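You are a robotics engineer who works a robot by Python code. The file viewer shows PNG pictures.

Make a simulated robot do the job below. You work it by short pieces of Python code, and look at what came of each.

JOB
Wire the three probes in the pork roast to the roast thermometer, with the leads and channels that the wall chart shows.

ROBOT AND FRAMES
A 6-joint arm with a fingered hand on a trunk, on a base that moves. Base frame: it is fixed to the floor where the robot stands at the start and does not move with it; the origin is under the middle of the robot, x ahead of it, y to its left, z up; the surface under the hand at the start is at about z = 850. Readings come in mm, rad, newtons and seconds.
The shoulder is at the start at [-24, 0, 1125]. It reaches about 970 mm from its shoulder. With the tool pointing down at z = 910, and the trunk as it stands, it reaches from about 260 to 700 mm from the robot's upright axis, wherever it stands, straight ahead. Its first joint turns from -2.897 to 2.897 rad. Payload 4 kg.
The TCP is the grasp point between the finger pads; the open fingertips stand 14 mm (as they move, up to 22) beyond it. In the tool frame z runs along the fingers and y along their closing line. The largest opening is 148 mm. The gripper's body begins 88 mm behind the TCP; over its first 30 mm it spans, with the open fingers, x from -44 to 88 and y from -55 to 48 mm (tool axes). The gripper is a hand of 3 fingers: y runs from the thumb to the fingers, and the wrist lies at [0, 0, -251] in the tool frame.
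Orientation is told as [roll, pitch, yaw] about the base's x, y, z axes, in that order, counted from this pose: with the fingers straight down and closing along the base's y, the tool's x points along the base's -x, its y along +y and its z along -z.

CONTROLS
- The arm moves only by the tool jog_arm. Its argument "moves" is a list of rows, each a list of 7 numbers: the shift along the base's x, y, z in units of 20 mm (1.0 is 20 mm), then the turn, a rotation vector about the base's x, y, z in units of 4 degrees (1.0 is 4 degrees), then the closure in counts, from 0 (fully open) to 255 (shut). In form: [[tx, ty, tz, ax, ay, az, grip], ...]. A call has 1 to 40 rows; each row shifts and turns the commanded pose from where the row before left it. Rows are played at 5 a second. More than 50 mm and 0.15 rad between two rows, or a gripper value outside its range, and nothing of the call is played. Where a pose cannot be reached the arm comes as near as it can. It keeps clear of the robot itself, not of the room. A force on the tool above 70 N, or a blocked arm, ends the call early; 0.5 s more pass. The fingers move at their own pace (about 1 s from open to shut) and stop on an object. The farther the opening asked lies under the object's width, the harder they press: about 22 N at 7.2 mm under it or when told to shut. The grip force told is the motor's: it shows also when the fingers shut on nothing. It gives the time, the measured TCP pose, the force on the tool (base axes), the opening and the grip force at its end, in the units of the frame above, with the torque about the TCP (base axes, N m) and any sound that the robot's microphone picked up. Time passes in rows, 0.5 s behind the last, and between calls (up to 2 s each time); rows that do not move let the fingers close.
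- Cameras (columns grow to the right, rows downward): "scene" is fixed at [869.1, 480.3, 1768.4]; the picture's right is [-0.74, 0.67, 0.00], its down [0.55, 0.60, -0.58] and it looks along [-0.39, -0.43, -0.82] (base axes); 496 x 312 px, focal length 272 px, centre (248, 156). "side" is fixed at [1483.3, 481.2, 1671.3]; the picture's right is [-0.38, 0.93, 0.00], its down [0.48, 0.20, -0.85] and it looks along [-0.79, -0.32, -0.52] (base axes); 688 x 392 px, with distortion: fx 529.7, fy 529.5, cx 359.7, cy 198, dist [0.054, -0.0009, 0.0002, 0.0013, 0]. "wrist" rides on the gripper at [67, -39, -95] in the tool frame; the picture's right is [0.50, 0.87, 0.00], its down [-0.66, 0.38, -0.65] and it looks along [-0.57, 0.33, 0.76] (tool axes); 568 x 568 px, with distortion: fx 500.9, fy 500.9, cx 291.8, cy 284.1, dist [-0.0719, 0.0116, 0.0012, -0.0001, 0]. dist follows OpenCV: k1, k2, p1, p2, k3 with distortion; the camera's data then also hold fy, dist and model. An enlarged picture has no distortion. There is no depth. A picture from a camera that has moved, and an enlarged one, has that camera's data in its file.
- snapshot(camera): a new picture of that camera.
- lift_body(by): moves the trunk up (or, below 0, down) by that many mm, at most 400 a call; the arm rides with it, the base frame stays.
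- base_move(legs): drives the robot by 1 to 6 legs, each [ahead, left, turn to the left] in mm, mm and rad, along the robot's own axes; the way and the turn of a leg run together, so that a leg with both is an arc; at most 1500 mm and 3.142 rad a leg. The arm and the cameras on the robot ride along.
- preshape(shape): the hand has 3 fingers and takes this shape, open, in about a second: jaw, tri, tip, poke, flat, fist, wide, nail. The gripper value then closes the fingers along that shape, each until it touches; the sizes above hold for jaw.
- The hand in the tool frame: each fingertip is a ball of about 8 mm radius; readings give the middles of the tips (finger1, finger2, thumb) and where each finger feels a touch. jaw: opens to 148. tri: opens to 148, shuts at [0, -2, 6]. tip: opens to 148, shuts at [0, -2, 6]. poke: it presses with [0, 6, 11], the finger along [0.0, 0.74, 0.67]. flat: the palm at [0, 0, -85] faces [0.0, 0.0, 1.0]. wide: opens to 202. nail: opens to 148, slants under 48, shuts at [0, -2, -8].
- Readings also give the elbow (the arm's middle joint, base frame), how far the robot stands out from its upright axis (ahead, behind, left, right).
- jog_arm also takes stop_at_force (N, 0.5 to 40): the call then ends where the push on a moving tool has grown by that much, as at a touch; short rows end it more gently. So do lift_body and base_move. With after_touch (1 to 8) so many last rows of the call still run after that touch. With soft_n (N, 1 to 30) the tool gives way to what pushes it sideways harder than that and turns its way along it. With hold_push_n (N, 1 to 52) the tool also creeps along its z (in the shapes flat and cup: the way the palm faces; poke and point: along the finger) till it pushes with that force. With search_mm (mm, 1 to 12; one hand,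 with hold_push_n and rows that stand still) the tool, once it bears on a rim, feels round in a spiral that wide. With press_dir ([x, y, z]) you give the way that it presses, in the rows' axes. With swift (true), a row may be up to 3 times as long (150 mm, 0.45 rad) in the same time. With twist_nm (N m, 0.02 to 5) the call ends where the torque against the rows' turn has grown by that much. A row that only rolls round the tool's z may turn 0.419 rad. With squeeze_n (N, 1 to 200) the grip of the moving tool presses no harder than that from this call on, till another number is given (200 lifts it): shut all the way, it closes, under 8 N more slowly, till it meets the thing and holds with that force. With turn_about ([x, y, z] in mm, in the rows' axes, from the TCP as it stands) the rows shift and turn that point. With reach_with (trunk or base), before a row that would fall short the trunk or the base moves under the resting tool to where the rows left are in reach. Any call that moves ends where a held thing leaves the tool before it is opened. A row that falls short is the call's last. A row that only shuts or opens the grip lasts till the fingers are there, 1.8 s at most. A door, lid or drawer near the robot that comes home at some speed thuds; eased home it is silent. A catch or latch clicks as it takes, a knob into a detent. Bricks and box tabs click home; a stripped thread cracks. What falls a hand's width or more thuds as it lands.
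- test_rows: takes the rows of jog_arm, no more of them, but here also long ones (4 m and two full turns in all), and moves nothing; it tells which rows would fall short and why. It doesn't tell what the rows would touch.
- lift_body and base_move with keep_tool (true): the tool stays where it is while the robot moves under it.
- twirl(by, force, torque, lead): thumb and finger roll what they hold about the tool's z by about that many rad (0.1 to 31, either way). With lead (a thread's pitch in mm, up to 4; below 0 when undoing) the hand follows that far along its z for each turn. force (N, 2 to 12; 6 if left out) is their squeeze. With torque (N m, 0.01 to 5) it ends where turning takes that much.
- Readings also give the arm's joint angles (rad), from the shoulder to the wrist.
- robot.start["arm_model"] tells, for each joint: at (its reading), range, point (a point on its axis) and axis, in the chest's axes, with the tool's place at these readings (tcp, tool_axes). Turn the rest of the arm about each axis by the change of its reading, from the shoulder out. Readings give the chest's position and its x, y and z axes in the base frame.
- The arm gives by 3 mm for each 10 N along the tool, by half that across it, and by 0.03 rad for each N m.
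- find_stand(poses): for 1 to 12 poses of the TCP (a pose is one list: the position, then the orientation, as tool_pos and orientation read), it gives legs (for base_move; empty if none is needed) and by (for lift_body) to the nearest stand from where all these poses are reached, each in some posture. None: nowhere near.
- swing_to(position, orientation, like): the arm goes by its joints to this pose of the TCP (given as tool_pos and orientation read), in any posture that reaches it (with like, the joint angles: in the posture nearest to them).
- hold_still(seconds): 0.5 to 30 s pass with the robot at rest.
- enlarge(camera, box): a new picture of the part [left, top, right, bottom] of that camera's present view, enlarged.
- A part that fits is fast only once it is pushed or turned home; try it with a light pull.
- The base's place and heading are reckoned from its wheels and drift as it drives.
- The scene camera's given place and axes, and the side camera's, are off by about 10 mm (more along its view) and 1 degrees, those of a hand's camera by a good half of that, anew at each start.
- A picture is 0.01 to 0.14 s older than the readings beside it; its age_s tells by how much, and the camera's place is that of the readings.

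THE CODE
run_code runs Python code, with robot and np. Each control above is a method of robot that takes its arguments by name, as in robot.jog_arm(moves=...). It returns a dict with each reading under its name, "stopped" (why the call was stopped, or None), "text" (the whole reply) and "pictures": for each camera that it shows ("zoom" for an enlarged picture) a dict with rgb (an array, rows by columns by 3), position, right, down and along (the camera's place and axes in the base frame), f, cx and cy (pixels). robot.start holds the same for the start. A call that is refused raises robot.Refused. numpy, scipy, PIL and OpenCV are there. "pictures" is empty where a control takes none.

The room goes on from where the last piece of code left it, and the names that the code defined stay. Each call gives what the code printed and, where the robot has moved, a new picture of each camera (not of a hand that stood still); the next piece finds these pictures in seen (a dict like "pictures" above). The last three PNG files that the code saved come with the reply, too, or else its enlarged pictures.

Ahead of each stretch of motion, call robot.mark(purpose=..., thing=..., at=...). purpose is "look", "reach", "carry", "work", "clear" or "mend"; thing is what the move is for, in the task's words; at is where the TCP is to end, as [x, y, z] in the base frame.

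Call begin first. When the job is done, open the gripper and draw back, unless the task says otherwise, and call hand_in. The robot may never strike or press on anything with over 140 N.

Request:
begin()

```text
The code runs in /workdir/runs/start0.
t: 0.0
tool_pos: [400.9, -18.9, 1233.4]
orientation: [-0.002, -0.003, -0.002]
wrist_force: [-0.7, -0.2, -0.5]
torque: [-0.01, -0.01, 0.03]
gripper_width: 147.7
grip_force: 0.0
shape: jaw
fingertips: [[72.2, 41.2, 5.6], [-71.6, 41.2, 7.0], [0.0, -81.8, 5.8]]
joint angles: [0.051, -0.023, 0.0, 1.597, 0.007, 1.433, -1.62]
elbow: [55.6, 0.6, 1490.2]
trunk travel left (down, up): [-275.0, 42.0]
robot x, y, heading: [0.2, -1.8, -0.001]
stands out: [485.0, 278.0, 356.0, 260.0]
chest position: [-54.3, 0.2, 1128.6]
chest axes: [[0.9912, 0.0, -0.1322], [0.0, 1.0, 0.0], [0.1322, 0.0, 0.9912]]
at 0 s; pictures: scene, wrist, side
```

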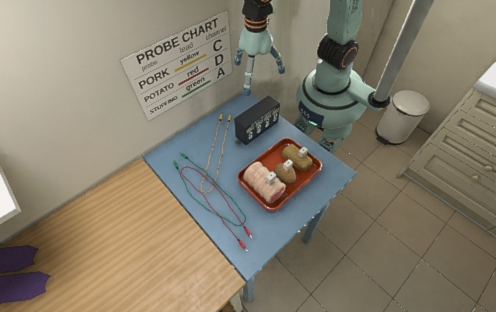

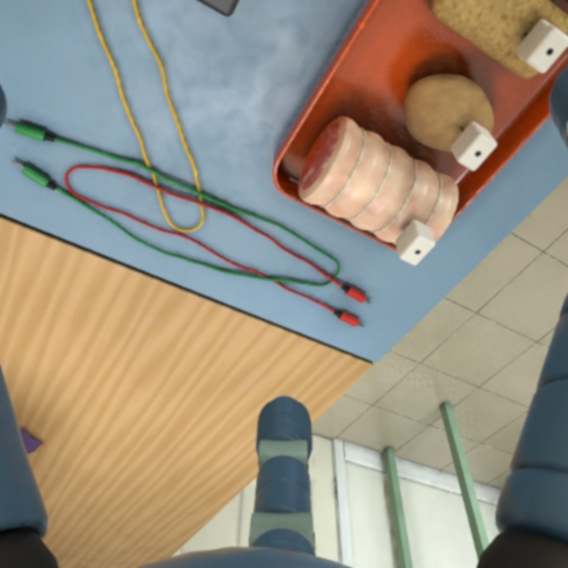

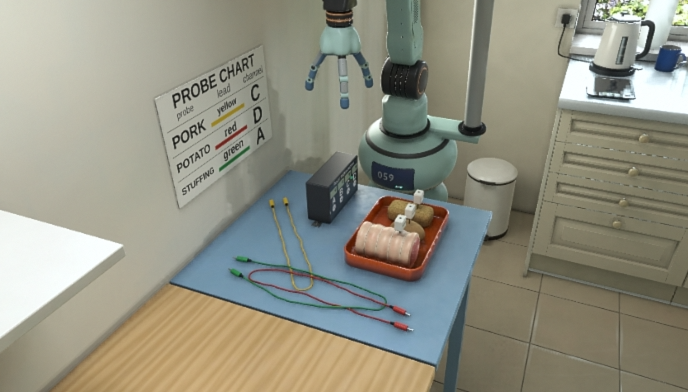

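```python
import numpy as np, cv2
from PIL import Image
print(robot.start.keys())
for k,v in robot.start['pictures'].items():
    print(k,{a:b for a,b in v.items() if a!='rgb'})
print(robot.start['arm_model'])
Z={}
def enl(name,cam,box):
    r=robot.enlarge(camera=cam,box=box)
    p=r['pictures']['zoom']; Z[name]=p
    print(name,p['rgb'].shape,{a:b for a,b in p.items() if a!='rgb'})
    Image.fromarray(p['rgb']).save(name+'.png')
    return p
enl('s_chart','side',[145,35,285,215])
enl('s_therm','scene',[225,85,295,155])
enl('s_tray','scene',[230,130,330,220])
```

```text
dict_keys(['stopped', 'text', 't', 'tool_pos', 'orientation', 'wrist_force', 'torque', 'gripper_width', 'grip_force', 'shape', 'fingertips', 'joint angles', 'elbow', 'trunk travel left (down, up)', 'robot x, y, heading', 'stands out', 'chest position', 'chest axes', 'pictures', 'arm_model'])
scene {'position': array([ 869.1,  480.3, 1768.4]), 'right': array([-0.7407,  0.6719,  0.    ]), 'down': array([ 0.5481,  0.6042, -0.5783]), 'along': array([-0.3886, -0.4283, -0.8158]), 'f': 271.7, 'cx': 248.0, 'cy': 156.0, 'age_s': 0.031}
wrist {'position': array([ 334. ,  -57.6, 1327.8]), 'right': array([-0.499 ,  0.8666, -0.0017]), 'down': array([0.6548, 0.3783, 0.6544]), 'along': array([ 0.5678,  0.3254, -0.7561]), 'f': 500.9, 'cx': 291.8, 'cy': 284.1, 'fy': 500.9, 'dist': array([-0.0719,  0.0116,  0.0012, -0.0001,  0.    ]), 'model': 'radial', 'age_s': 0.031}
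side {'position': array([1483.3,  481.2, 1671.3]), 'right': array([-0.3762,  0.9265,  0.    ]), 'down': array([ 0.4846,  0.1968, -0.8523]), 'along': array([-0.7897, -0.3207, -0.523 ]), 'f': 529.7, 'cx': 359.7, 'cy': 198.0, 'fy': 529.5, 'dist': array([ 0.054 , -0.0009,  0.0002,  0.0013,  0.    ]), 'model': 'radial', 'age_s': 0.031}
{'at': [0.05009, -0.02286, 0.0, 1.59733, 0.00681, 1.43309, -1.61932], 'range': [[-2.86234, 2.86234], [-1.46608, 2.05949], [0.0, 0.0], [0.03491, 2.56563], [-2.86234, 2.86234], [-2.00713, 2.00713], [-3.00197, 3.00197]], 'point': [[30.0, 0.0, -167.5], [30.0, 0.0, 0.0], [27.4, 0.1, 112.3], [59.4, -1.5, 375.2], [170.0, -7.0, 412.8], [404.7, -18.8, 411.9], [414.1, -18.8, 342.6]], 'axis': [[0.0, 0.0, -1.0], [0.0501, 0.9987, 0.0], [0.0, 0.0, 0.0], [0.0501, 0.9987, 0.0], [0.9987, -0.0501, -0.0037], [0.0501, 0.9987, 0.0068], [0.1338, 0.0001, -0.991]], 'slides': [False, False, False, False, False, False, False], 'tcp': [438.2, -18.8, 163.5], 'tool_axes': [[-0.991, 0.0021, -0.1338], [0.0021, 1.0, 0.0004], [0.1338, 0.0001, -0.991]]}
s_chart (389, 688, 3) {'position': array([1483.3,  481.2, 1671.3]), 'right': array([-0.3762,  0.9265,  0.    ]), 'down': array([ 0.4846,  0.1968, -0.8523]), 'along': array([-0.7897, -0.3207, -0.523 ]), 'f': 1149.1, 'cx': 655.7, 'cy': 351.6, 'age_s': 0.031}
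s_therm (312, 496, 3) {'position': array([ 869.1,  480.3, 1768.4]), 'right': array([-0.7407,  0.6719,  0.    ]), 'down': array([ 0.5481,  0.6042, -0.5783]), 'along': array([-0.3886, -0.4283, -0.8158]), 'f': 1210.9, 'cx': 194.5, 'cy': 316.5, 'age_s': 0.031}
s_tray (312, 496, 3) {'position': array([ 869.1,  480.3, 1768.4]), 'right': array([-0.7407,  0.6719,  0.    ]), 'down': array([ 0.5481,  0.6042, -0.5783]), 'along': array([-0.3886, -0.4283, -0.8158]), 'f': 941.8, 'cx': 137.1, 'cy': 90.1, 'age_s': 0.031}
at 0 s; pictures: s_chart.png, s_therm.png, s_tray.png
```

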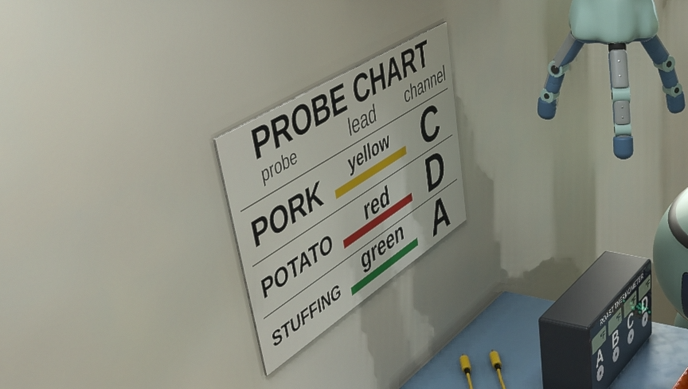

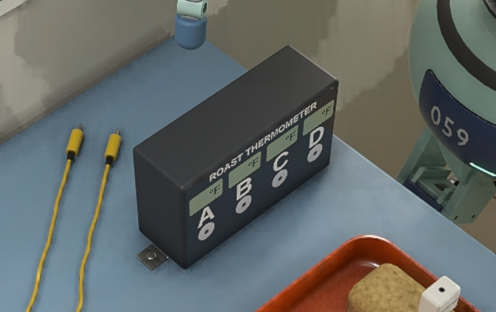

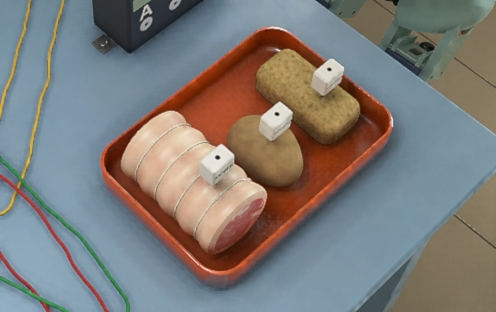

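```python
enl('sd_tray','side',[370,180,450,250])
enl('w_tray','wrist',[380,10,568,290])
enl('w_red','wrist',[300,250,400,350])
```

```text
sd_tray (389, 688, 3) {'position': array([1483.3,  481.2, 1671.3]), 'right': array([-0.3762,  0.9265,  0.    ]), 'down': array([ 0.4846,  0.1968, -0.8523]), 'along': array([-0.7897, -0.3207, -0.523 ]), 'f': 2940.0, 'cx': 65.4, 'cy': 99.8, 'age_s': 0.031}
w_tray (568, 568, 3) {'position': array([ 334. ,  -57.6, 1327.8]), 'right': array([-0.499 ,  0.8666, -0.0017]), 'down': array([0.6548, 0.3783, 0.6544]), 'along': array([ 0.5678,  0.3254, -0.7561]), 'f': 971.0, 'cx': -29.1, 'cy': 556.5, 'age_s': 0.031}
w_red (568, 568, 3) {'position': array([ 334. ,  -57.6, 1327.8]), 'right': array([-0.499 ,  0.8666, -0.0017]), 'down': array([0.6548, 0.3783, 0.6544]), 'along': array([ 0.5678,  0.3254, -0.7561]), 'f': 2832.8, 'cx': -46.6, 'cy': 193.7, 'age_s': 0.031}
at 0 s; pictures: sd_tray.png, w_tray.png, w_red.png
```

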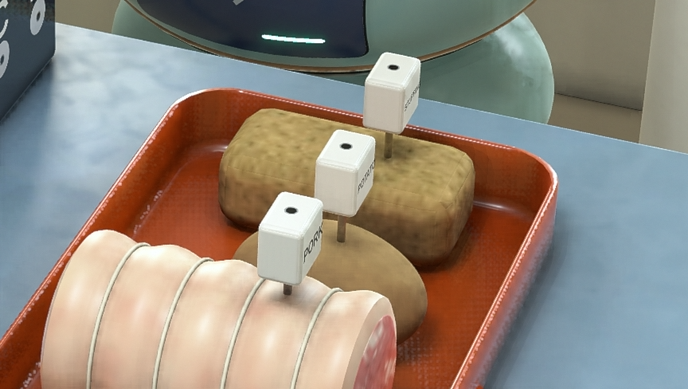

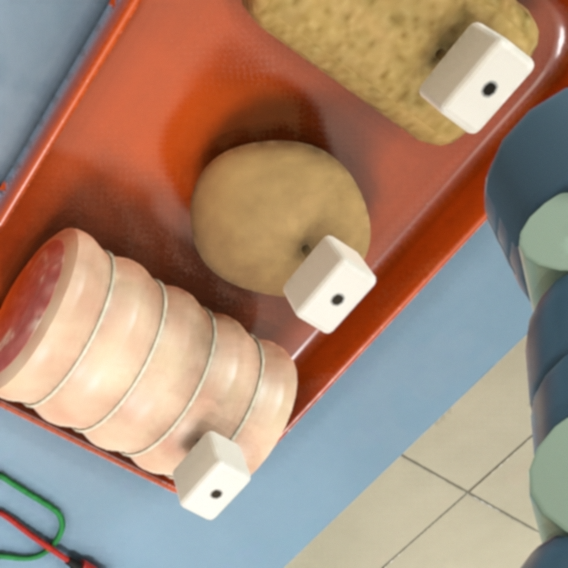

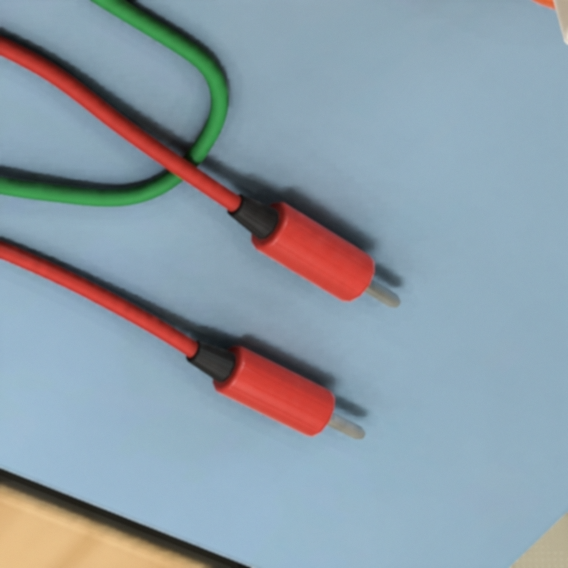

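```python
enl('w_green','wrist',[0,100,100,200])
enl('sd_therm','side',[255,145,370,235])
enl('sd_leads','side',[215,190,430,340])
```

```text
w_green (568, 568, 3) {'position': array([ 334. ,  -57.6, 1327.8]), 'right': array([-0.499 ,  0.8666, -0.0017]), 'down': array([0.6548, 0.3783, 0.6544]), 'along': array([ 0.5678,  0.3254, -0.7561]), 'f': 2637.5, 'cx': 1590.9, 'cy': 1011.3, 'age_s': 0.031}
sd_therm (389, 688, 3) {'position': array([1483.3,  481.2, 1671.3]), 'right': array([-0.3762,  0.9265,  0.    ]), 'down': array([ 0.4846,  0.1968, -0.8523]), 'along': array([-0.7897, -0.3207, -0.523 ]), 'f': 2287.5, 'cx': 547.4, 'cy': 228.8, 'age_s': 0.031}
sd_leads (389, 688, 3) {'position': array([1483.3,  481.2, 1671.3]), 'right': array([-0.3762,  0.9265,  0.    ]), 'down': array([ 0.4846,  0.1968, -0.8523]), 'along': array([-0.7897, -0.3207, -0.523 ]), 'f': 1377.0, 'cx': 440.2, 'cy': 20.6, 'age_s': 0.031}
at 0 s; pictures: w_green.png, sd_therm.png, sd_leads.png
```

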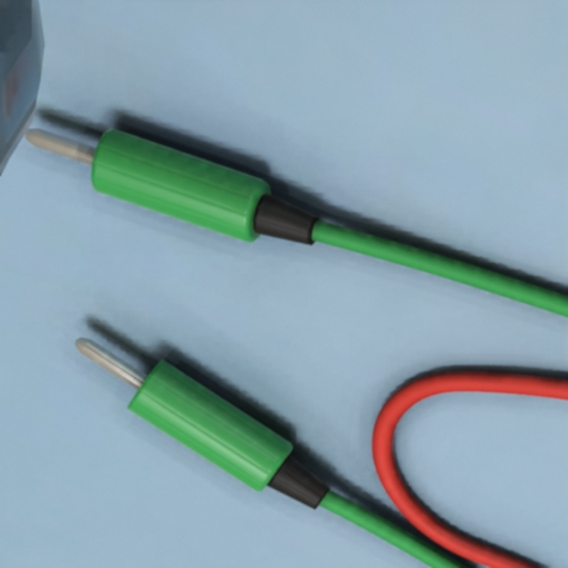

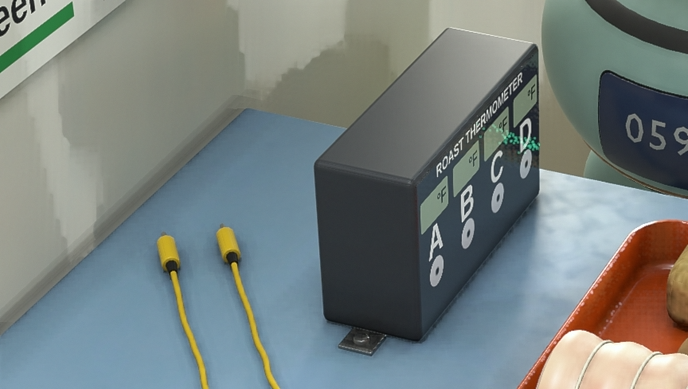

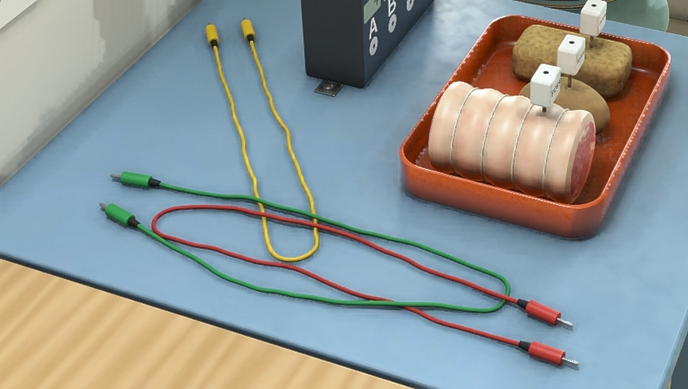

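```python
enl('w_x1','wrist',[120,140,240,260])
enl('w_x2','wrist',[225,210,345,330])
enl('w_x3','wrist',[45,140,165,260])
```

```text
w_x1 (568, 568, 3) {'position': array([ 334. ,  -57.6, 1327.8]), 'right': array([-0.499 ,  0.8666, -0.0017]), 'down': array([0.6548, 0.3783, 0.6544]), 'along': array([ 0.5678,  0.3254, -0.7561]), 'f': 2321.0, 'cx': 808.0, 'cy': 678.9, 'age_s': 0.031}
w_x2 (568, 568, 3) {'position': array([ 334. ,  -57.6, 1327.8]), 'right': array([-0.499 ,  0.8666, -0.0017]), 'down': array([0.6548, 0.3783, 0.6544]), 'along': array([ 0.5678,  0.3254, -0.7561]), 'f': 2362.7, 'cx': 316.1, 'cy': 351.0, 'age_s': 0.031}
w_x3 (568, 568, 3) {'position': array([ 334. ,  -57.6, 1327.8]), 'right': array([-0.499 ,  0.8666, -0.0017]), 'down': array([0.6548, 0.3783, 0.6544]), 'along': array([ 0.5678,  0.3254, -0.7561]), 'f': 2269.8, 'cx': 1145.3, 'cy': 673.8, 'age_s': 0.031}
at 0 s; pictures: w_x1.png, w_x2.png, w_x3.png
```

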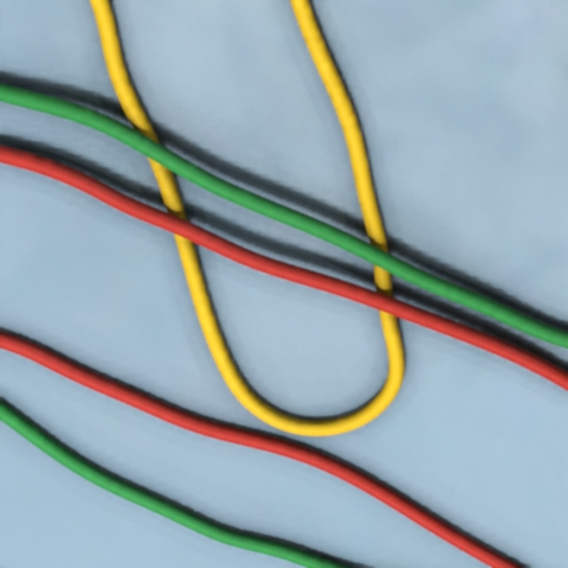

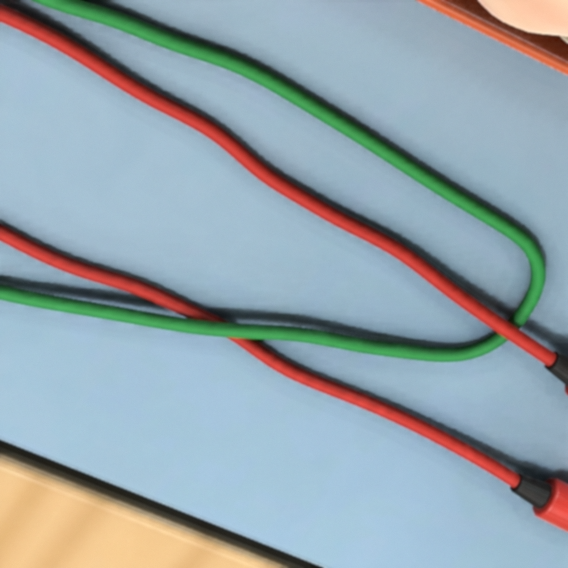

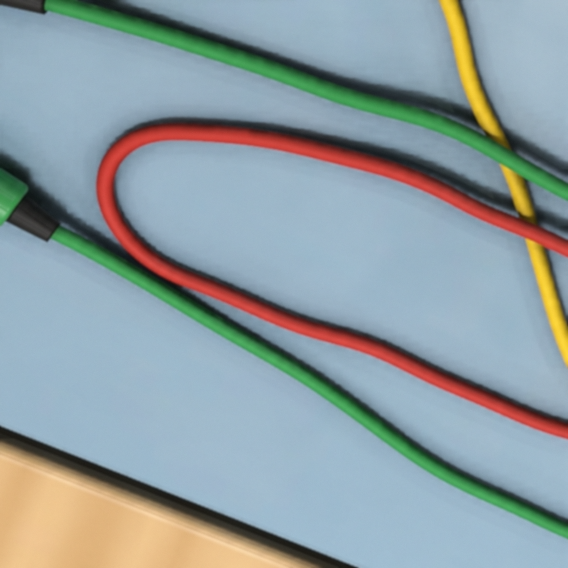

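```python
enl('s_red','scene',[215,210,275,260])
enl('s_green','scene',[160,140,220,190])
enl('s_hand','scene',[225,45,295,100])
```

```text
s_red (312, 496, 3) {'position': array([ 869.1,  480.3, 1768.4]), 'right': array([-0.7407,  0.6719,  0.    ]), 'down': array([ 0.5481,  0.6042, -0.5783]), 'along': array([-0.3886, -0.4283, -0.8158]), 'f': 1695.2, 'cx': 266.7, 'cy': -337.0, 'age_s': 0.031}
s_green (312, 496, 3) {'position': array([ 869.1,  480.3, 1768.4]), 'right': array([-0.7407,  0.6719,  0.    ]), 'down': array([ 0.5481,  0.6042, -0.5783]), 'along': array([-0.3886, -0.4283, -0.8158]), 'f': 1695.2, 'cx': 609.9, 'cy': 99.8, 'age_s': 0.031}
s_hand (312, 496, 3) {'position': array([ 869.1,  480.3, 1768.4]), 'right': array([-0.7407,  0.6719,  0.    ]), 'down': array([ 0.5481,  0.6042, -0.5783]), 'along': array([-0.3886, -0.4283, -0.8158]), 'f': 1541.1, 'cx': 179.9, 'cy': 629.7, 'age_s': 0.031}
at 0 s; pictures: s_red.png, s_green.png, s_hand.png
```

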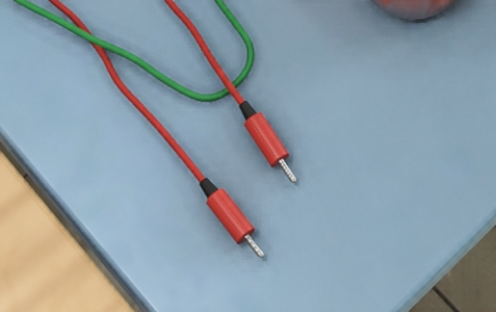

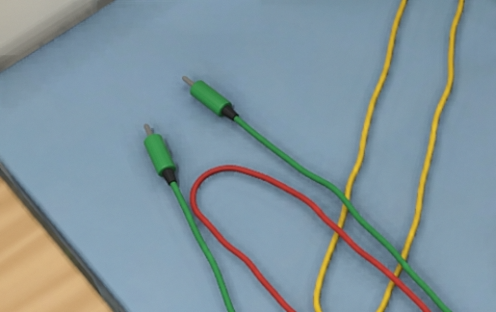

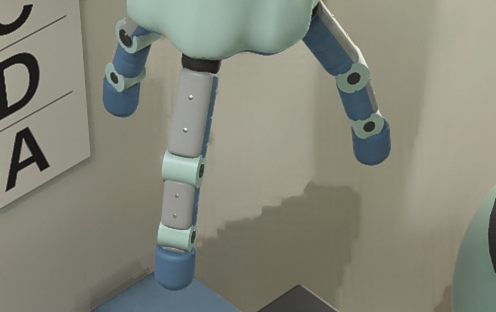

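```python
enl('sd_red','side',[360,290,450,350])
enl('sd_green','side',[200,235,290,295])
enl('sd_hand','side',[290,55,390,115])
```

```text
sd_red (389, 688, 3) {'position': array([1483.3,  481.2, 1671.3]), 'right': array([-0.3762,  0.9265,  0.    ]), 'down': array([ 0.4846,  0.1968, -0.8523]), 'along': array([-0.7897, -0.3207, -0.523 ]), 'f': 3450.3, 'cx': 50.3, 'cy': -597.4, 'age_s': 0.031}
sd_green (389, 688, 3) {'position': array([1483.3,  481.2, 1671.3]), 'right': array([-0.3762,  0.9265,  0.    ]), 'down': array([ 0.4846,  0.1968, -0.8523]), 'along': array([-0.7897, -0.3207, -0.523 ]), 'f': 3431.3, 'cx': 1084.6, 'cy': -238.6, 'age_s': 0.031}
sd_hand (389, 688, 3) {'position': array([1483.3,  481.2, 1671.3]), 'right': array([-0.3762,  0.9265,  0.    ]), 'down': array([ 0.4846,  0.1968, -0.8523]), 'along': array([-0.7897, -0.3207, -0.523 ]), 'f': 3455.0, 'cx': 472.3, 'cy': 929.3, 'age_s': 0.031}
at 0 s; pictures: sd_red.png, sd_green.png, sd_hand.png
```

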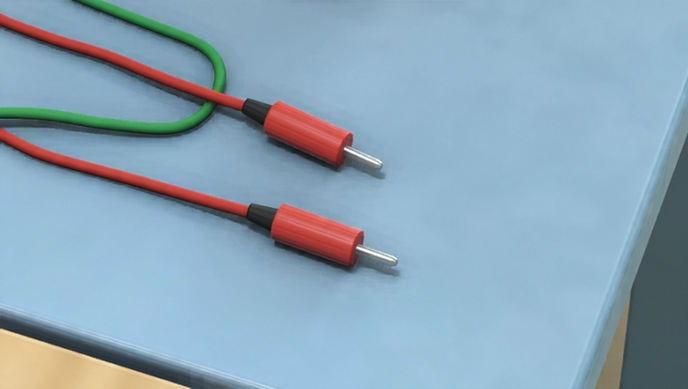

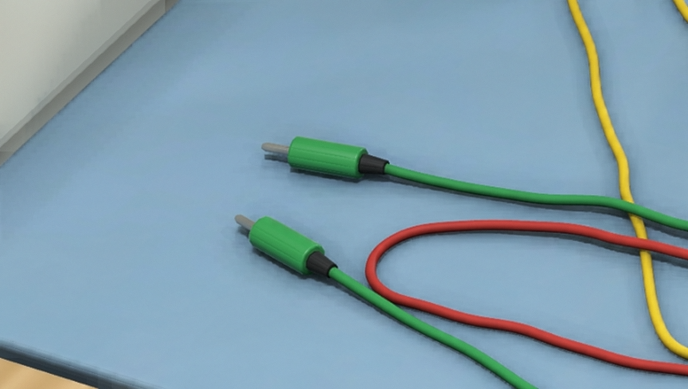

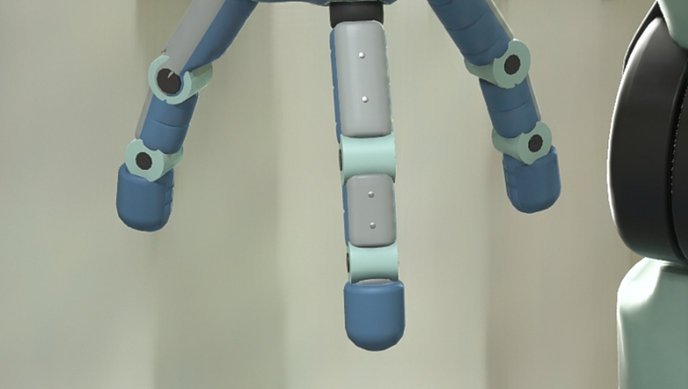

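```python
enl('s_yel','scene',[200,98,260,148])
enl('s_probes','scene',[258,140,318,190])
enl('sd_yel','side',[250,180,340,235])
```

```text
s_yel (312, 496, 3) {'position': array([ 869.1,  480.3, 1768.4]), 'right': array([-0.7407,  0.6719,  0.    ]), 'down': array([ 0.5481,  0.6042, -0.5783]), 'along': array([-0.3886, -0.4283, -0.8158]), 'f': 1695.2, 'cx': 360.3, 'cy': 361.9, 'age_s': 0.031}
s_probes (312, 496, 3) {'position': array([ 869.1,  480.3, 1768.4]), 'right': array([-0.7407,  0.6719,  0.    ]), 'down': array([ 0.5481,  0.6042, -0.5783]), 'along': array([-0.3886, -0.4283, -0.8158]), 'f': 1695.2, 'cx': -1.6, 'cy': 99.8, 'age_s': 0.031}
sd_yel (389, 688, 3) {'position': array([1483.3,  481.2, 1671.3]), 'right': array([-0.3762,  0.9265,  0.    ]), 'down': array([ 0.4846,  0.1968, -0.8523]), 'along': array([-0.7897, -0.3207, -0.523 ]), 'f': 3744.2, 'cx': 800.7, 'cy': 127.1, 'age_s': 0.031}
at 0 s; pictures: s_yel.png, s_probes.png, sd_yel.png
```

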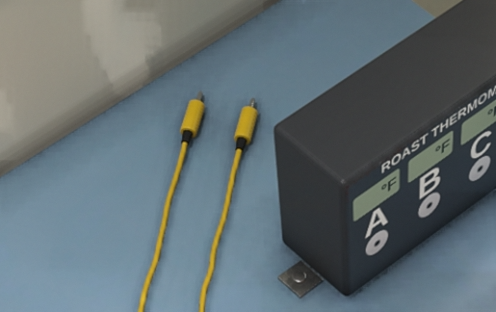

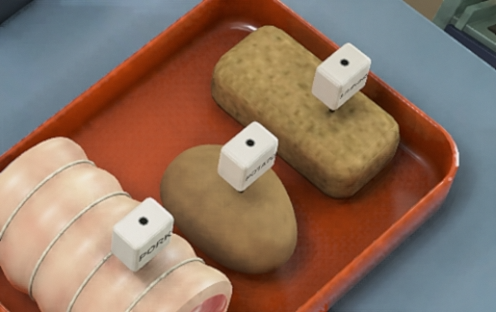

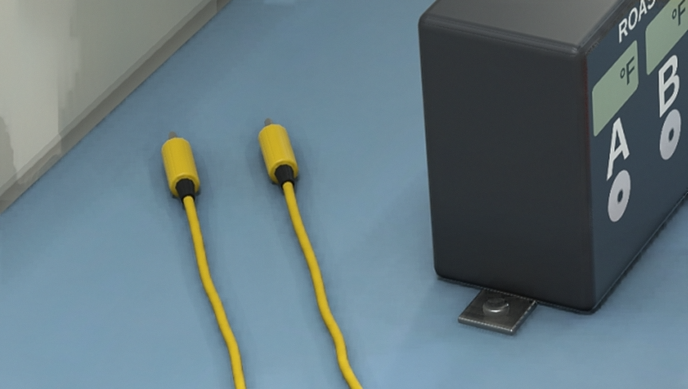

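```python
from scipy.spatial.transform import Rotation as Rot
from scipy.optimize import least_squares
R0=np.array([[-1,0,0],[0,1,0],[0,0,-1.]])
def rpy2R(o): return Rot.from_euler('xyz',o).as_matrix()@R0
def R2rpy(R): return Rot.from_matrix(R@R0.T).as_euler('xyz')
def camof(n):
    if n.startswith('sd_'): return 'side'
    if n.startswith('s_'): return 'scene'
    return 'wrist'
CORR={'scene':np.zeros(6),'side':np.zeros(6),'wrist':np.zeros(6)}
def campose(n,corr=None):
    corr=corr or CORR
    p=Z[n]; c=corr[camof(n)]
    Rc=np.array([p['right'],p['down'],p['along']]).T
    u,s,vt=np.linalg.svd(Rc); Rc=u@vt
    return np.array(p['position'])+Rc@c[:3], Rc@Rot.from_rotvec(c[3:]).as_matrix()
def Kof(p): return np.array([[p['f'],0,p['cx']],[0,p.get('fy',p['f']),p['cy']],[0,0,1.]])
def proj(n,P,corr=None):
    p=Z[n]; o,Rc=campose(n,corr)
    q=(np.atleast_2d(P)-o)@Rc
    x=q[:,0]/q[:,2]; y=q[:,1]/q[:,2]
    if 'dist' in p:
        k1,k2,p1,p2,k3=p['dist']; r2=x*x+y*y; d=1+k1*r2+k2*r2**2+k3*r2**3
        x,y=x*d+2*p1*x*y+p2*(r2+2*x*x), y*d+p1*(r2+2*y*y)+2*p2*x*y
    out=np.stack([p['f']*x+p['cx'],p.get('fy',p['f'])*y+p['cy']],1)
    return out[0] if np.ndim(P)==1 else out
def ray(n,uv,corr=None):
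    p=Z[n]; o,Rc=campose(n,corr)
    if 'dist' in p:
        xy=cv2.undistortPoints(np.array([[uv]],float),Kof(p),np.array(p['dist']))[0,0]
    else: xy=np.array([(uv[0]-p['cx'])/p['f'],(uv[1]-p['cy'])/p['f']])
    d=Rc@np.array([xy[0],xy[1],1]); return o,d/np.linalg.norm(d)
def onz(n,uv,z):
    o,d=ray(n,uv); return o+d*(z-o[2])/d[2]
def tri(obs):
    A=np.zeros((3,3)); b=np.zeros(3)
    for n,uv in obs:
        o,d=ray(n,uv); M=np.eye(3)-np.outer(d,d); A+=M; b+=M@o
    return np.linalg.solve(A,b)
OBS={
'pork':[('sd_tray',(291,210)),('w_tray',(216,494)),('s_probes',(143.5,221))],
'potato':[('sd_tray',(346,146)),('w_tray',(337,299)),('s_probes',(249.5,143))],
'stuff':[('sd_tray',(393.5,67.5)),('w_tray',(489.5,88.5)),('s_probes',(344.5,62.5))],
'R1t':[('w_red',(399,304)),('s_red',(296,183)),('sd_red',(382,166))],
'R1j':[('w_red',(236,205)),('s_red',(243,104)),('sd_red',(244,105))],
'R2t':[('w_red',(364,435)),('s_red',(263,257)),('sd_red',(397,263))],
'R2j':[('w_red',(194,350)),('s_red',(203,181)),('sd_red',(249,211))],
'G1t':[('w_green',(27,136)),('s_green',(183,77)),('sd_green',(262,147))],
'G1j':[('w_green',(315,231)),('s_green',(236,118)),('sd_green',(387,168))],
'G2t':[('w_green',(77,343)),('s_green',(146,124)),('sd_green',(235,217))],
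'G2j':[('w_green',(324,497)),('s_green',(173,182)),('sd_green',(333,271))],
'Y1t':[('s_yel',(201,92)),('sd_yel',(171,131))],
'Y1j':[('s_yel',(185,143)),('sd_yel',(188,197))],
'Y2t':[('s_yel',(254,98)),('sd_yel',(267,118))],
'Y2j':[('s_yel',(239,150)),('sd_yel',(287,182))],
'A':[('s_yel',(376.5,243)),('sd_yel',(619,195))],
'B':[('s_yel',(429,205)),('sd_yel',(670,134))],
'C':[('s_therm',(280,178.5)),('sd_therm',(497.5,197.5))],
'D':[('s_therm',(315,153)),('sd_therm',(526,164))],
}
Rs=rpy2R(robot.start['orientation']); Ts=np.array(robot.start['tool_pos'])
ft=[Ts+Rs@np.array(f) for f in robot.start['fingertips']]
KNOWN=[(ft[0],'sd_hand',(533,190),2),(ft[1],'sd_hand',(374,326),2),(ft[2],'sd_hand',(143,208),2),
       (ft[0],'s_hand',(371,149),2),(ft[1],'s_hand',(174,273),2),(ft[2],'s_hand',(121,101),2)]
FLAT=['R1t','R1j','R2t','R2j','G1t','G1j','G2t','G2j','Y1t','Y1j','Y2t','Y2j']
def bundle(verbose=True,extra=None):
    global CORR,PT
    names=list(OBS); x0=np.concatenate([CORR['scene'],CORR['side'],CORR['wrist'],[856]]+[tri(OBS[k]) for k in names])
    def unpack(x): return {'scene':x[:6],'side':x[6:12],'wrist':x[12:18]},x[18],{k:x[19+3*i:22+3*i] for i,k in enumerate(names)}
    def res(x,rep=False):
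        c,zf,P=unpack(x); r=[]
        for k,s,a in (('scene',10,1),('side',10,1),('wrist',5,.55)):
            r+=list(c[k][:3]/s)+list(c[k][3:]/np.radians(a))
        for k in names:
            for ob in OBS[k]:
                n,uv=ob[:2]
                dist=np.linalg.norm(P[k]-Z[n]['position'])
                e=(proj(n,P[k],c)-uv)*dist/Z[n]['f']
                r+=list(e/0.5)
                if rep and np.abs(e).max()>0.6: print('  res',k,n,e.round(2))
            if k in FLAT: r.append((P[k][2]-zf)/0.8)
        for Q,n,uv,s in KNOWN:
            e=(proj(n,Q,c)-uv)*np.linalg.norm(Q-Z[n]['position'])/Z[n]['f']; r+=list(e/s)
            if rep: print('  known',n,e.round(2))
        if extra: r+=list(extra(c,zf,P))
        return np.array(r)
    s=least_squares(res,x0,x_scale='jac')
    CORR,zf,PT=unpack(s.x)
    if verbose:
        res(s.x,True)
        for k in CORR: print(k,CORR[k][:3].round(1),np.degrees(CORR[k][3:]).round(2))
        print('zflat',zf,'cost',s.cost)
        for k in names: print(k,PT[k].round(1))
bundle()
for p in ['R1','R2','G1','G2','Y1','Y2']:
    d=PT[p+'t']-PT[p+'j']; print(p,np.linalg.norm(d).round(1),np.degrees(np.arctan2(d[1],d[0])).round(1))
```

```text
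known sd_hand [-1.01 -1.02]
  known sd_hand [-0.81  0.4 ]
  known sd_hand [ 1.12 -0.37]
  known s_hand [-0.2  -0.61]
  known s_hand [ 0.31 -0.29]
  known s_hand [1.02 0.21]
scene [-5.2 -2.1  5.5] [-0.26 -0.56  0.43]
side [ 3.3 -6.8  4.6] [-0.49 -0.7   0.02]
wrist [  2.6   1.5 -10.9] [-0.1   0.04  0.34]
zflat 857.0215862163191 cost 11.931250213723844
pork [504.7 172.5 985.1]
potato [411.9 167.4 960. ]
stuff [322.9 162.6 950.1]
R1t [667.6 257.  856.6]
R1j [659.6 205.7 857.9]
R2t [707.1 274.5 856.9]
R2j [703.7 223.  856.8]
G1t [ 645.  -212.1  856.9]
G1j [ 637.8 -161.1  856.7]
G2t [ 684.3 -196.8  857.2]
G2j [ 696.1 -147.   856.8]
Y1t [ 371.9 -266.5  857.2]
Y1j [ 412.4 -234.7  857.2]
Y2t [ 347.2 -235.4  856.8]
Y2j [ 388.2 -203.1  857.3]
A [392.2 -52.5 890.7]
B [343.5 -53.1 889.9]
C [295.3 -53.2 889.5]
D [246.7 -53.7 888.9]
R1 52.0 81.1
R2 51.6 86.2
G1 51.4 -82.0
G2 51.2 -103.3
Y1 51.5 -141.9
Y2 52.2 -141.8
at 0 s; pictures: none, as the robot has not moved
```

```python
enl('sd_hand2','side',[280,0,400,115])
enl('s_hand2','scene',[215,0,305,100])
for k,n in (('side','sd_full0'),('scene','s_full0'),('wrist','w_full0')): Z[n]=robot.start['pictures'][k]
enl('sd_tab','side',[165,145,500,370])
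def topview(n,z=850,x0=150,x1=800,y0=-380,y1=380,s=1.2,name='top.png'):
    xs=np.arange(x1,x0,-1/s); ys=np.arange(y1,y0,-1/s)
    X,Y=np.meshgrid(xs,ys,indexing='ij')
    uv=proj(n,np.stack([X.ravel(),Y.ravel(),np.full(X.size,z)],1)).reshape(*X.shape,2).astype(np.float32)-.5
    im=cv2.remap(Z[n]['rgb'],uv[...,0],uv[...,1],cv2.INTER_CUBIC)
    for x in range(int(np.ceil(x0/100))*100,x1,100):
        r=int((x1-x)*s); cv2.line(im,(0,r),(im.shape[1],r),(255,255,255),1); cv2.putText(im,'x%d'%x,(2,r-2),0,.4,(0,0,0),1)
    for y in range(int(np.ceil(y0/100))*100,y1,100):
        c=int((y1-y)*s); cv2.line(im,(c,0),(c,im.shape[0]),(255,255,255),1); cv2.putText(im,'y%d'%y,(c+2,12),0,.4,(0,0,0),1)
    Image.fromarray(im).save(name)
topview('sd_tab',852)
```

```text
sd_hand2 (389, 688, 3) {'position': array([1483.3,  481.2, 1671.3]), 'right': array([-0.3762,  0.9265,  0.    ]), 'down': array([ 0.4846,  0.1968, -0.8523]), 'along': array([-0.7897, -0.3207, -0.523 ]), 'f': 1808.5, 'cx': 411.1, 'cy': 671.3, 'age_s': 0.031}
s_hand2 (312, 496, 3) {'position': array([ 869.1,  480.3, 1768.4]), 'right': array([-0.7407,  0.6719,  0.    ]), 'down': array([ 0.5481,  0.6042, -0.5783]), 'along': array([-0.3886, -0.4283, -0.8158]), 'f': 847.6, 'cx': 210.6, 'cy': 486.7, 'age_s': 0.031}
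sd_tab (389, 688, 3) {'position': array([1483.3,  481.2, 1671.3]), 'right': array([-0.3762,  0.9265,  0.    ]), 'down': array([ 0.4846,  0.1968, -0.8523]), 'along': array([-0.7897, -0.3207, -0.523 ]), 'f': 918.5, 'cx': 390.7, 'cy': 91.8, 'age_s': 0.031}
at 0 s; pictures: s_hand2.png, sd_tab.png, top.png
```

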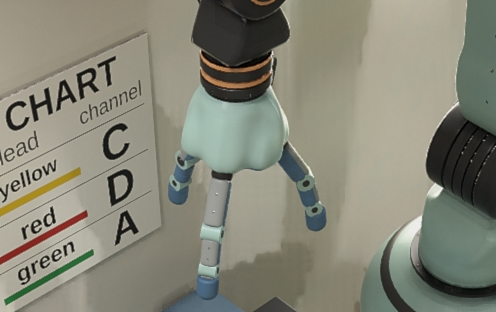

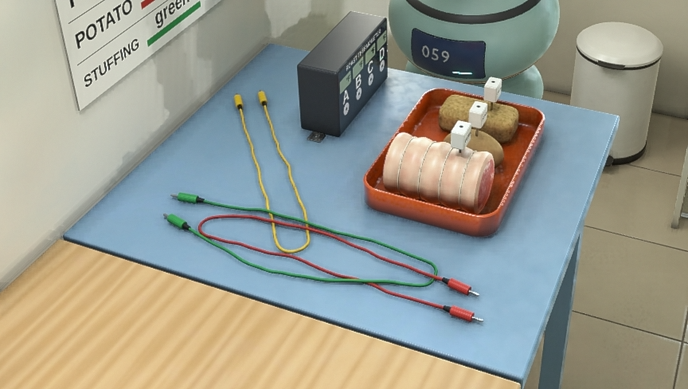

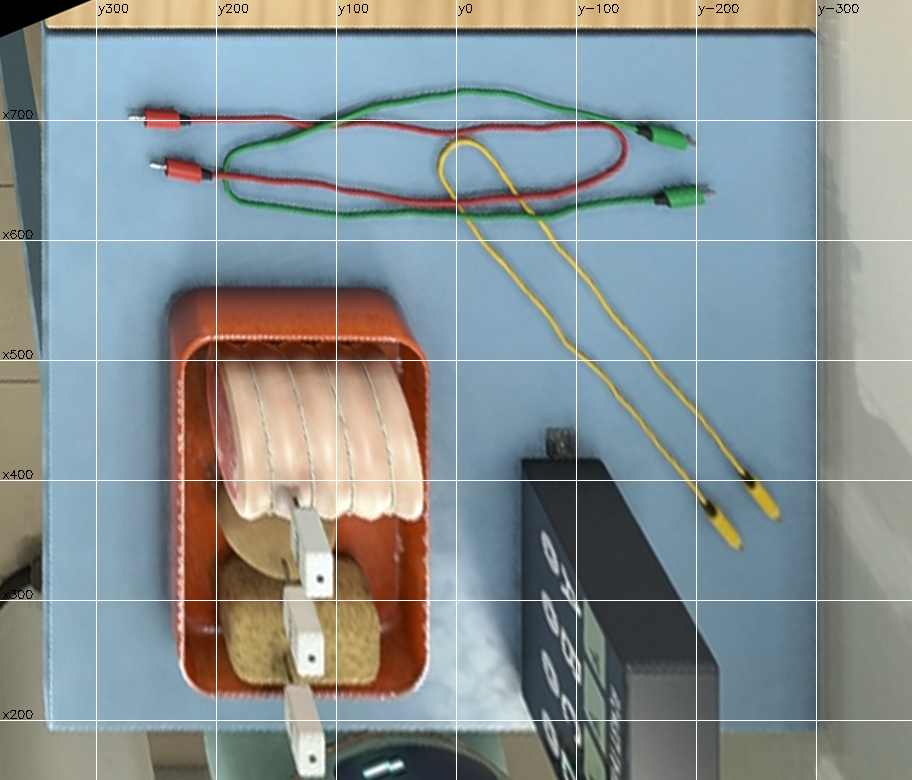

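```python
def crop(n,box,s=4,name=None,pts=None):
    l,t,r,b=box
    im=cv2.resize(Z[n]['rgb'][t:b,l:r],None,fx=s,fy=s,interpolation=cv2.INTER_CUBIC)
    step=10 if s>=4 else 20
    for x in range((l//step+1)*step,r,step):
        cv2.line(im,(int((x-l)*s),0),(int((x-l)*s),6),(255,255,0),1)
        if x%(2*step)==0: cv2.putText(im,str(x),(int((x-l)*s)-10,18),0,.35,(255,255,0),1)
    for y in range((t//step+1)*step,b,step):
        cv2.line(im,(0,int((y-t)*s)),(6,int((y-t)*s)),(255,255,0),1)
        if y%(2*step)==0: cv2.putText(im,str(y),(8,int((y-t)*s)+4),0,.35,(255,255,0),1)
    if pts is not None:
        for P in pts:
            u,v=proj(n,np.array(P,float)); cv2.circle(im,(int(round((u-l)*s)),int(round((v-t)*s))),1,(255,0,255),-1)
    if name: Image.fromarray(im).save(name)
    return im
def rectify(n,o,u,v,ur,vr,s=12):
    us=np.arange(ur[0],ur[1],1/s); vs=np.arange(vr[1],vr[0],-1/s)
    V,U=np.meshgrid(vs,us,indexing='ij')
    P=o+U.reshape(-1,1)*u+V.reshape(-1,1)*v
    uv=proj(n,P).reshape(*U.shape,2).astype(np.float32)-.5
    im=cv2.remap(Z[n]['rgb'],uv[...,0],uv[...,1],cv2.INTER_CUBIC)
    for a in range(int(np.ceil(ur[0]/5))*5,int(ur[1]),5):
        c=int((a-ur[0])*s); cv2.line(im,(c,0),(c,8),(255,255,0),1); cv2.putText(im,str(a),(c-6,20),0,.35,(255,255,0),1)
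    for a in range(int(np.ceil(vr[0]/5))*5,int(vr[1]),5):
        r=int((vr[1]-a)*s); cv2.line(im,(0,r),(8,r),(255,255,0),1); cv2.putText(im,str(a),(10,r+4),0,.35,(255,255,0),1)
    return im
def unit(v): v=np.array(v,float); return v/np.linalg.norm(v)
ims=[]
for p,n in (('G1','w_green'),('R2','sd_red'),('G1','sd_green')):
    t,j=PT[p+'t'],PT[p+'j']; u=unit(t-j); o,_=campose(n); v=unit(np.cross(u,o-t))
    ims.append(rectify(n,t,u,v,(-62,6),(-11,11)))
Image.fromarray(np.vstack(ims)).save('a.png')
for k,ob in {'th_top_fa':[('s_therm',(185,188)),('sd_therm',(415,181))],'th_top_ba':[('s_therm',(133,148)),('sd_therm',(315,163))],
 'th_top_fd':[('s_therm',(339,82)),('sd_therm',(538,44))],'th_top_bd':[('s_therm',(290,45)),('sd_therm',(448,27))],'th_bot_fa':[('s_therm',(186,269)),('sd_therm',(421,341))]}.items():
    print(k,tri(ob).round(1))
topview('s_tray',890,200,650,-50,300,2,'b.png')
```

```text
th_top_fa [415.5 -53.3 968.9]
th_top_ba [ 417.6 -120.3  968. ]
th_top_fd [223.8 -53.3 969.1]
th_top_bd [ 220.3 -121.1  967.1]
th_bot_fa [416.  -54.2 852. ]
at 0 s; pictures: a.png, b.png
```

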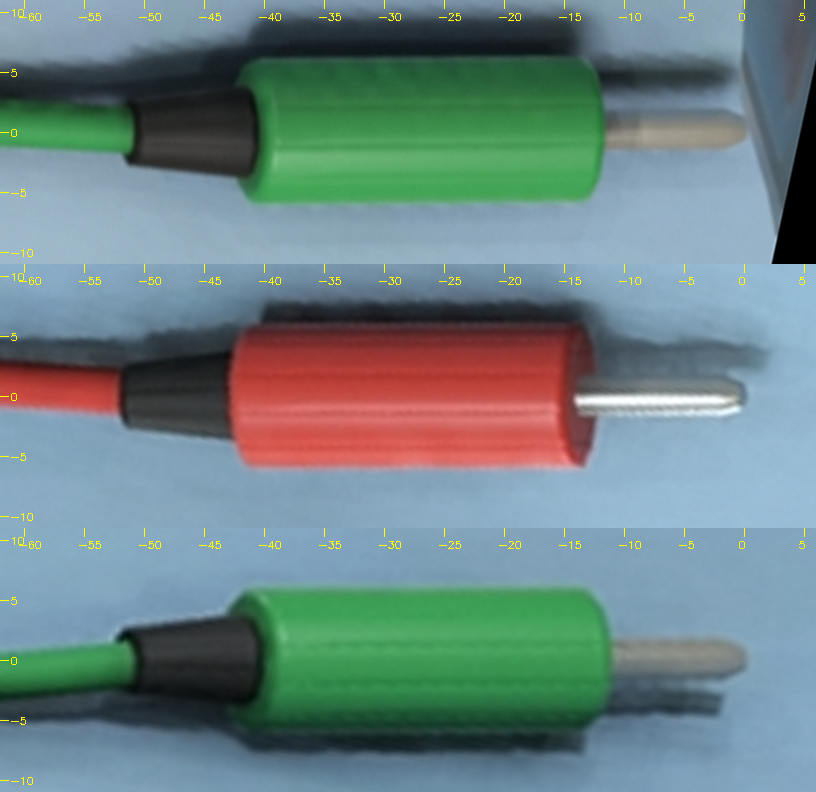

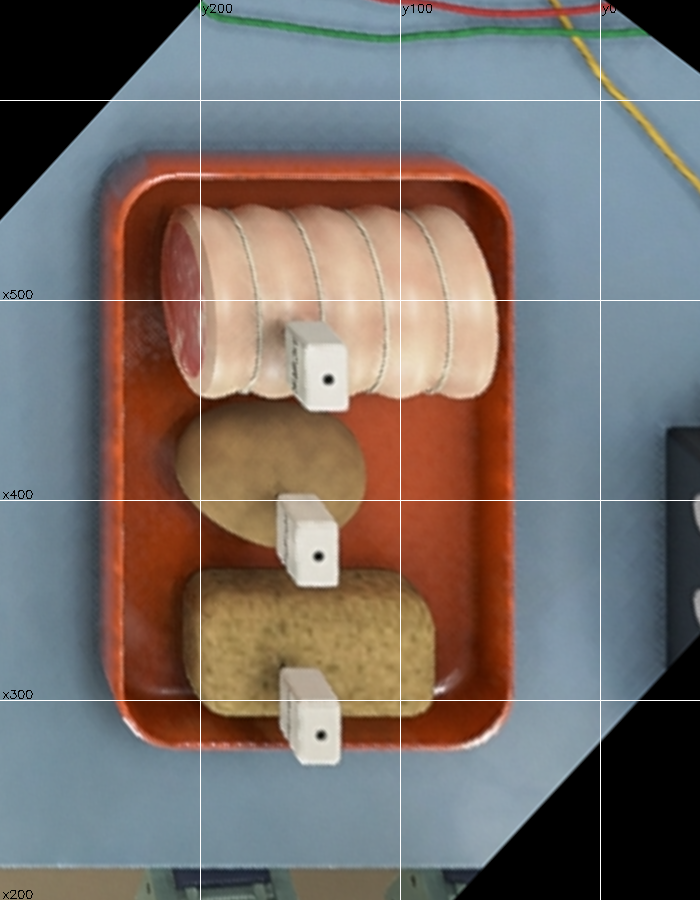

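```python
from scipy.spatial.transform import Slerp
from scipy.interpolate import CubicSpline, PchipInterpolator
UP=np.array([0,0,1.])
def dirv(deg): return np.array([np.cos(np.radians(deg)),np.sin(np.radians(deg)),0])
def Rgrip(u,v,al=45):
    a=np.radians(al); u=unit(u); v=unit(v-u*(u@v))
    z=np.cos(a)*u-np.sin(a)*v; y=-np.sin(a)*u-np.cos(a)*v
    return np.array([np.cross(y,z),y,z]).T
ST={'r':robot.start,'T':Ts.copy(),'R':Rs.copy(),'g':0.}
def upd(r,show=True):
    ST['r']=r; ST['T']=np.array(r['tool_pos'],float); ST['R']=rpy2R(r['orientation'])
    if show: print(r['text'])
    return r
def rows_path(wps,step=36,astep=0.11,T0=None,R0_=None,g0=None,ease=True,nmin=1):
    """wps: list of (pos,R,grip); one flowing path through them"""
    P=[ST['T'] if T0 is None else T0]+[np.array(w[0],float) for w in wps]
    Rr=[ST['R'] if R0_ is None else R0_]
    G=[ST['g'] if g0 is None else g0]
    for w in wps:
        Rr.append(Rr[-1] if w[1] is None else w[1]); G.append(G[-1] if w[2] is None else w[2])
    L=[max(np.linalg.norm(P[i+1]-P[i])/step,Rot.from_matrix(Rr[i+1]@Rr[i].T).magnitude()/astep,1e-3) for i in range(len(wps))]
    s=np.concatenate([[0],np.cumsum(L)])
    fp=PchipInterpolator(s,np.array(P)); fr=Slerp(s,Rot.from_matrix(np.array(Rr)))
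    n=max(nmin,int(np.ceil(s[-1]+(2 if ease and s[-1]>1.5 else 0))))
    while True:
        w=np.ones(n)
        if ease and n>=5: w[[0,-1]]=.35; w[[1,-2]]=.7
        ss=np.clip(np.concatenate([[0],np.cumsum(w)])/w.sum()*s[-1],0,s[-1])
        pp=fp(ss); rr=fr(ss); gg=np.interp(ss,s,G)
        dp=np.diff(pp,axis=0); dr=(rr[1:]*rr[:-1].inv()).as_rotvec()
        if np.linalg.norm(dp,axis=1).max()<49 and np.linalg.norm(dr,axis=1).max()<.145: break
        n+=1
    return [list(map(float,list(dp[i]/20)+list(np.degrees(dr[i])/4)+[round(gg[i+1],1)])) for i in range(n)]
def play(rows,show=True,**kw):
    for i in range(0,len(rows),40):
        r=robot.jog_arm(moves=rows[i:i+40],**kw); ST['g']=rows[i:i+40][-1][6]
        upd(r,show)
        if r['stopped']: print('STOPPED',r['stopped']); break
    return r
def test(rows):
    r=robot.test_rows(moves=rows); print(r['text'] if isinstance(r,dict) else r); return r
AM=robot.start['arm_model']
def fk(q,cp=None,ca=None):
    cp=np.array(ST['r']['chest position'] if cp is None else cp); ca=np.array(ST['r']['chest axes'] if ca is None else ca).T
    M=np.eye(3); t=np.zeros(3); pts=[]
    for i in range(7):
        p=np.array(AM['point'][i]); a=np.array(AM['axis'][i]); pts.append(cp+ca@(M@p+t))
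        if not a.any(): continue
        Ri=Rot.from_rotvec(unit(a)*(q[i]-AM['at'][i])).as_matrix()
        t=t+M@(p-Ri@p); M=M@Ri
    return cp+ca@(M@np.array(AM['tcp'])+t), ca@M@np.array(AM['tool_axes']).T, pts
IDX=[0,1,3,4,5,6]; LIM=np.array(AM['range'])[IDX]
def ik(T,R,q0,cp=None,ca=None):
    def f(x):
        q=np.zeros(7); q[IDX]=x; t,r,_=fk(q,cp,ca)
        u,s_,vt=np.linalg.svd(r@R.T)
        return np.concatenate([t-T,200*Rot.from_matrix(u@vt).as_rotvec()])
    s=least_squares(f,np.clip(np.array(q0)[IDX],LIM[:,0]+1e-4,LIM[:,1]-1e-4),bounds=(LIM[:,0],LIM[:,1]))
    q=np.zeros(7); q[IDX]=s.x; return q,np.linalg.norm(s.fun)
q0=robot.start['joint angles']; print(fk(q0)[0],fk(q0)[1].round(3))
PIN=np.array([0,8,6.])
def pickpose(p,al=45,back=36,z=858.5):
    t,j=PT[p+'t'],PT[p+'j']; u=t-j; u[2]=0; u=unit(u); R=Rgrip(u,UP,al)
    c=(t+j)/2+u*(26-back); c[2]=z
    return c-R@PIN,R
poses={}
for p in ['G1','G2','R1','R2','Y1','Y2']: poses[p]=pickpose(p)
for k in 'ACD':
    R=Rgrip(dirv(-90),UP); poses[k]=(PT[k]+[0,22,2]-R@PIN,R)
for k in ['pork','potato','stuff']:
    for az in (-90,180,90):
        R=Rgrip(-UP,dirv(az)); poses[k+str(az)]=(PT[k]+[0,0,22]-R@PIN,R)
for k,(T,R) in poses.items():
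    q,e=ik(T,R,q0); print(k,T.round(0),R2rpy(R).round(2),q.round(2),round(e,1))
```

```text
[ 401.73694712  -18.92794774 1232.90804622] [[-1.     0.002  0.002]
 [ 0.002  1.     0.   ]
 [-0.002  0.    -1.   ]]
G1 [ 640. -178.  868.] [-0.79  0.    0.14] [ 0.    1.01  0.    1.16 -0.99  0.99 -1.08] 0.0
G2 [ 692. -164.  868.] [-0.79  0.   -0.23] [-0.01  1.44  0.    0.21 -0.76  1.5  -1.25] 23.5
R1 [662. 223. 868.] [-0.79 -0.    2.99] [-0.07  1.07  0.    1.02 -2.18 -0.98 -1.94] 0.0
R2 [705. 240. 868.] [-0.79  0.    3.08] [-0.09  1.45  0.    0.21 -2.34 -1.31 -1.62] 0.4
Y1 [ 399. -245.  868.] [-0.79  0.   -0.91] [ 0.24  0.87  0.    1.47 -0.59  1.27 -0.55] 0.0
Y2 [ 374. -214.  868.] [-0.79  0.   -0.9 ] [ 0.19  0.82  0.    1.61 -0.58  1.22 -0.48] 0.0
A [392. -32. 903.] [-0.79  0.    0.  ] [-0.33  0.58  0.    2.04 -0.98  1.   -0.43] 0.0
C [295. -33. 901.] [-0.79  0.    0.  ] [-0.42  0.49  0.    2.33 -1.03  0.93 -0.2 ] 0.0
D [247. -33. 901.] [-0.79  0.    0.  ] [-0.48  0.46  0.    2.47 -1.04  0.89 -0.08] 0.0
pork-90 [ 505.  163. 1006.] [0.79 0.   0.  ] [ 0.03  0.52  0.    1.7   0.94  1.07 -2.2 ] 0.0
pork180 [ 495.  173. 1006.] [ 0.79  0.   -1.57] [-0.48  0.26  0.    2.23  1.11 -0.42 -0.76] 0.0
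pork90 [ 505.  182. 1006.] [0.79 0.   3.14] [-0.61  0.81  0.    1.17 -0.69  1.59  2.37] 0.0
potato-90 [412. 158. 981.] [0.79 0.   0.  ] [ 0.05  0.39  0.    2.05  1.05  0.96 -2.43] 0.0
potato180 [402. 167. 981.] [ 0.79  0.   -1.57] [-0.6   0.19  0.    2.5   0.95 -0.59 -0.46] 0.0
potato90 [412. 177. 981.] [0.79 0.   3.14] [-0.69  0.66  0.    1.57 -0.66  1.44  2.59] 0.0
stuff-90 [323. 153. 971.] [0.79 0.   0.  ] [ 0.07  0.27  0.    2.35  1.16  0.89 -2.64] 0.0
stuff180 [313. 163. 971.] [ 0.79  0.   -1.57] [-0.83  0.16  0.    2.57 -1.77  0.68  2.5 ] 32.0
stuff90 [323. 173. 971.] [0.79 0.   3.14] [-0.8   0.55  0.    1.85 -0.61  1.35  2.76] 0.0
at 0 s; pictures: none, as the robot has not moved
```

```python
T,R=poses['G1']
rows=rows_path([(T+[0,0,55],R,200)])
print(len(rows)); test(rows)
robot.mark(purpose='reach',thing='green lead, first plug',at=list(map(float,T)))
r=play(rows)
```

```text
14
every row is in reach
fingertips at the last pose, as now bent (base frame): [[567.0, -164.0, 891.0], [708.0, -144.0, 890.0], [650.0, -240.0, 977.0]]
t: 3.3
tool_pos: [641.3, -177.9, 923.7]
orientation: [-0.78, 0.0, 0.14]
wrist_force: [0.7, -0.4, 0.1]
torque: [0.04, -0.02, 0.01]
gripper_width: 33.1
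grip_force: 0.0
shape: jaw
fingertips: [[15.2, 9.4, 3.6], [-14.9, 8.9, 3.6], [0.4, -21.2, 3.9]]
joint angles: [0.005, 0.915, 0.0, 1.175, -0.942, 1.035, -1.161]
elbow: [319.7, -2.7, 1280.2]
joints allow a turn about the tool's z of: [4.189, -1.745]
trunk travel left (down, up): [-275.0, 42.0]
robot x, y, heading: [0.2, -1.8, -0.001]
stands out: [694.0, 278.0, 356.0, 260.0]
chest position: [-54.4, 0.2, 1128.6]
chest axes: [[0.9912, 0.0, -0.1321], [0.0, 1.0, 0.0], [0.1321, 0.0, 0.9912]]
at 3 s; pictures: scene, wrist, side
```

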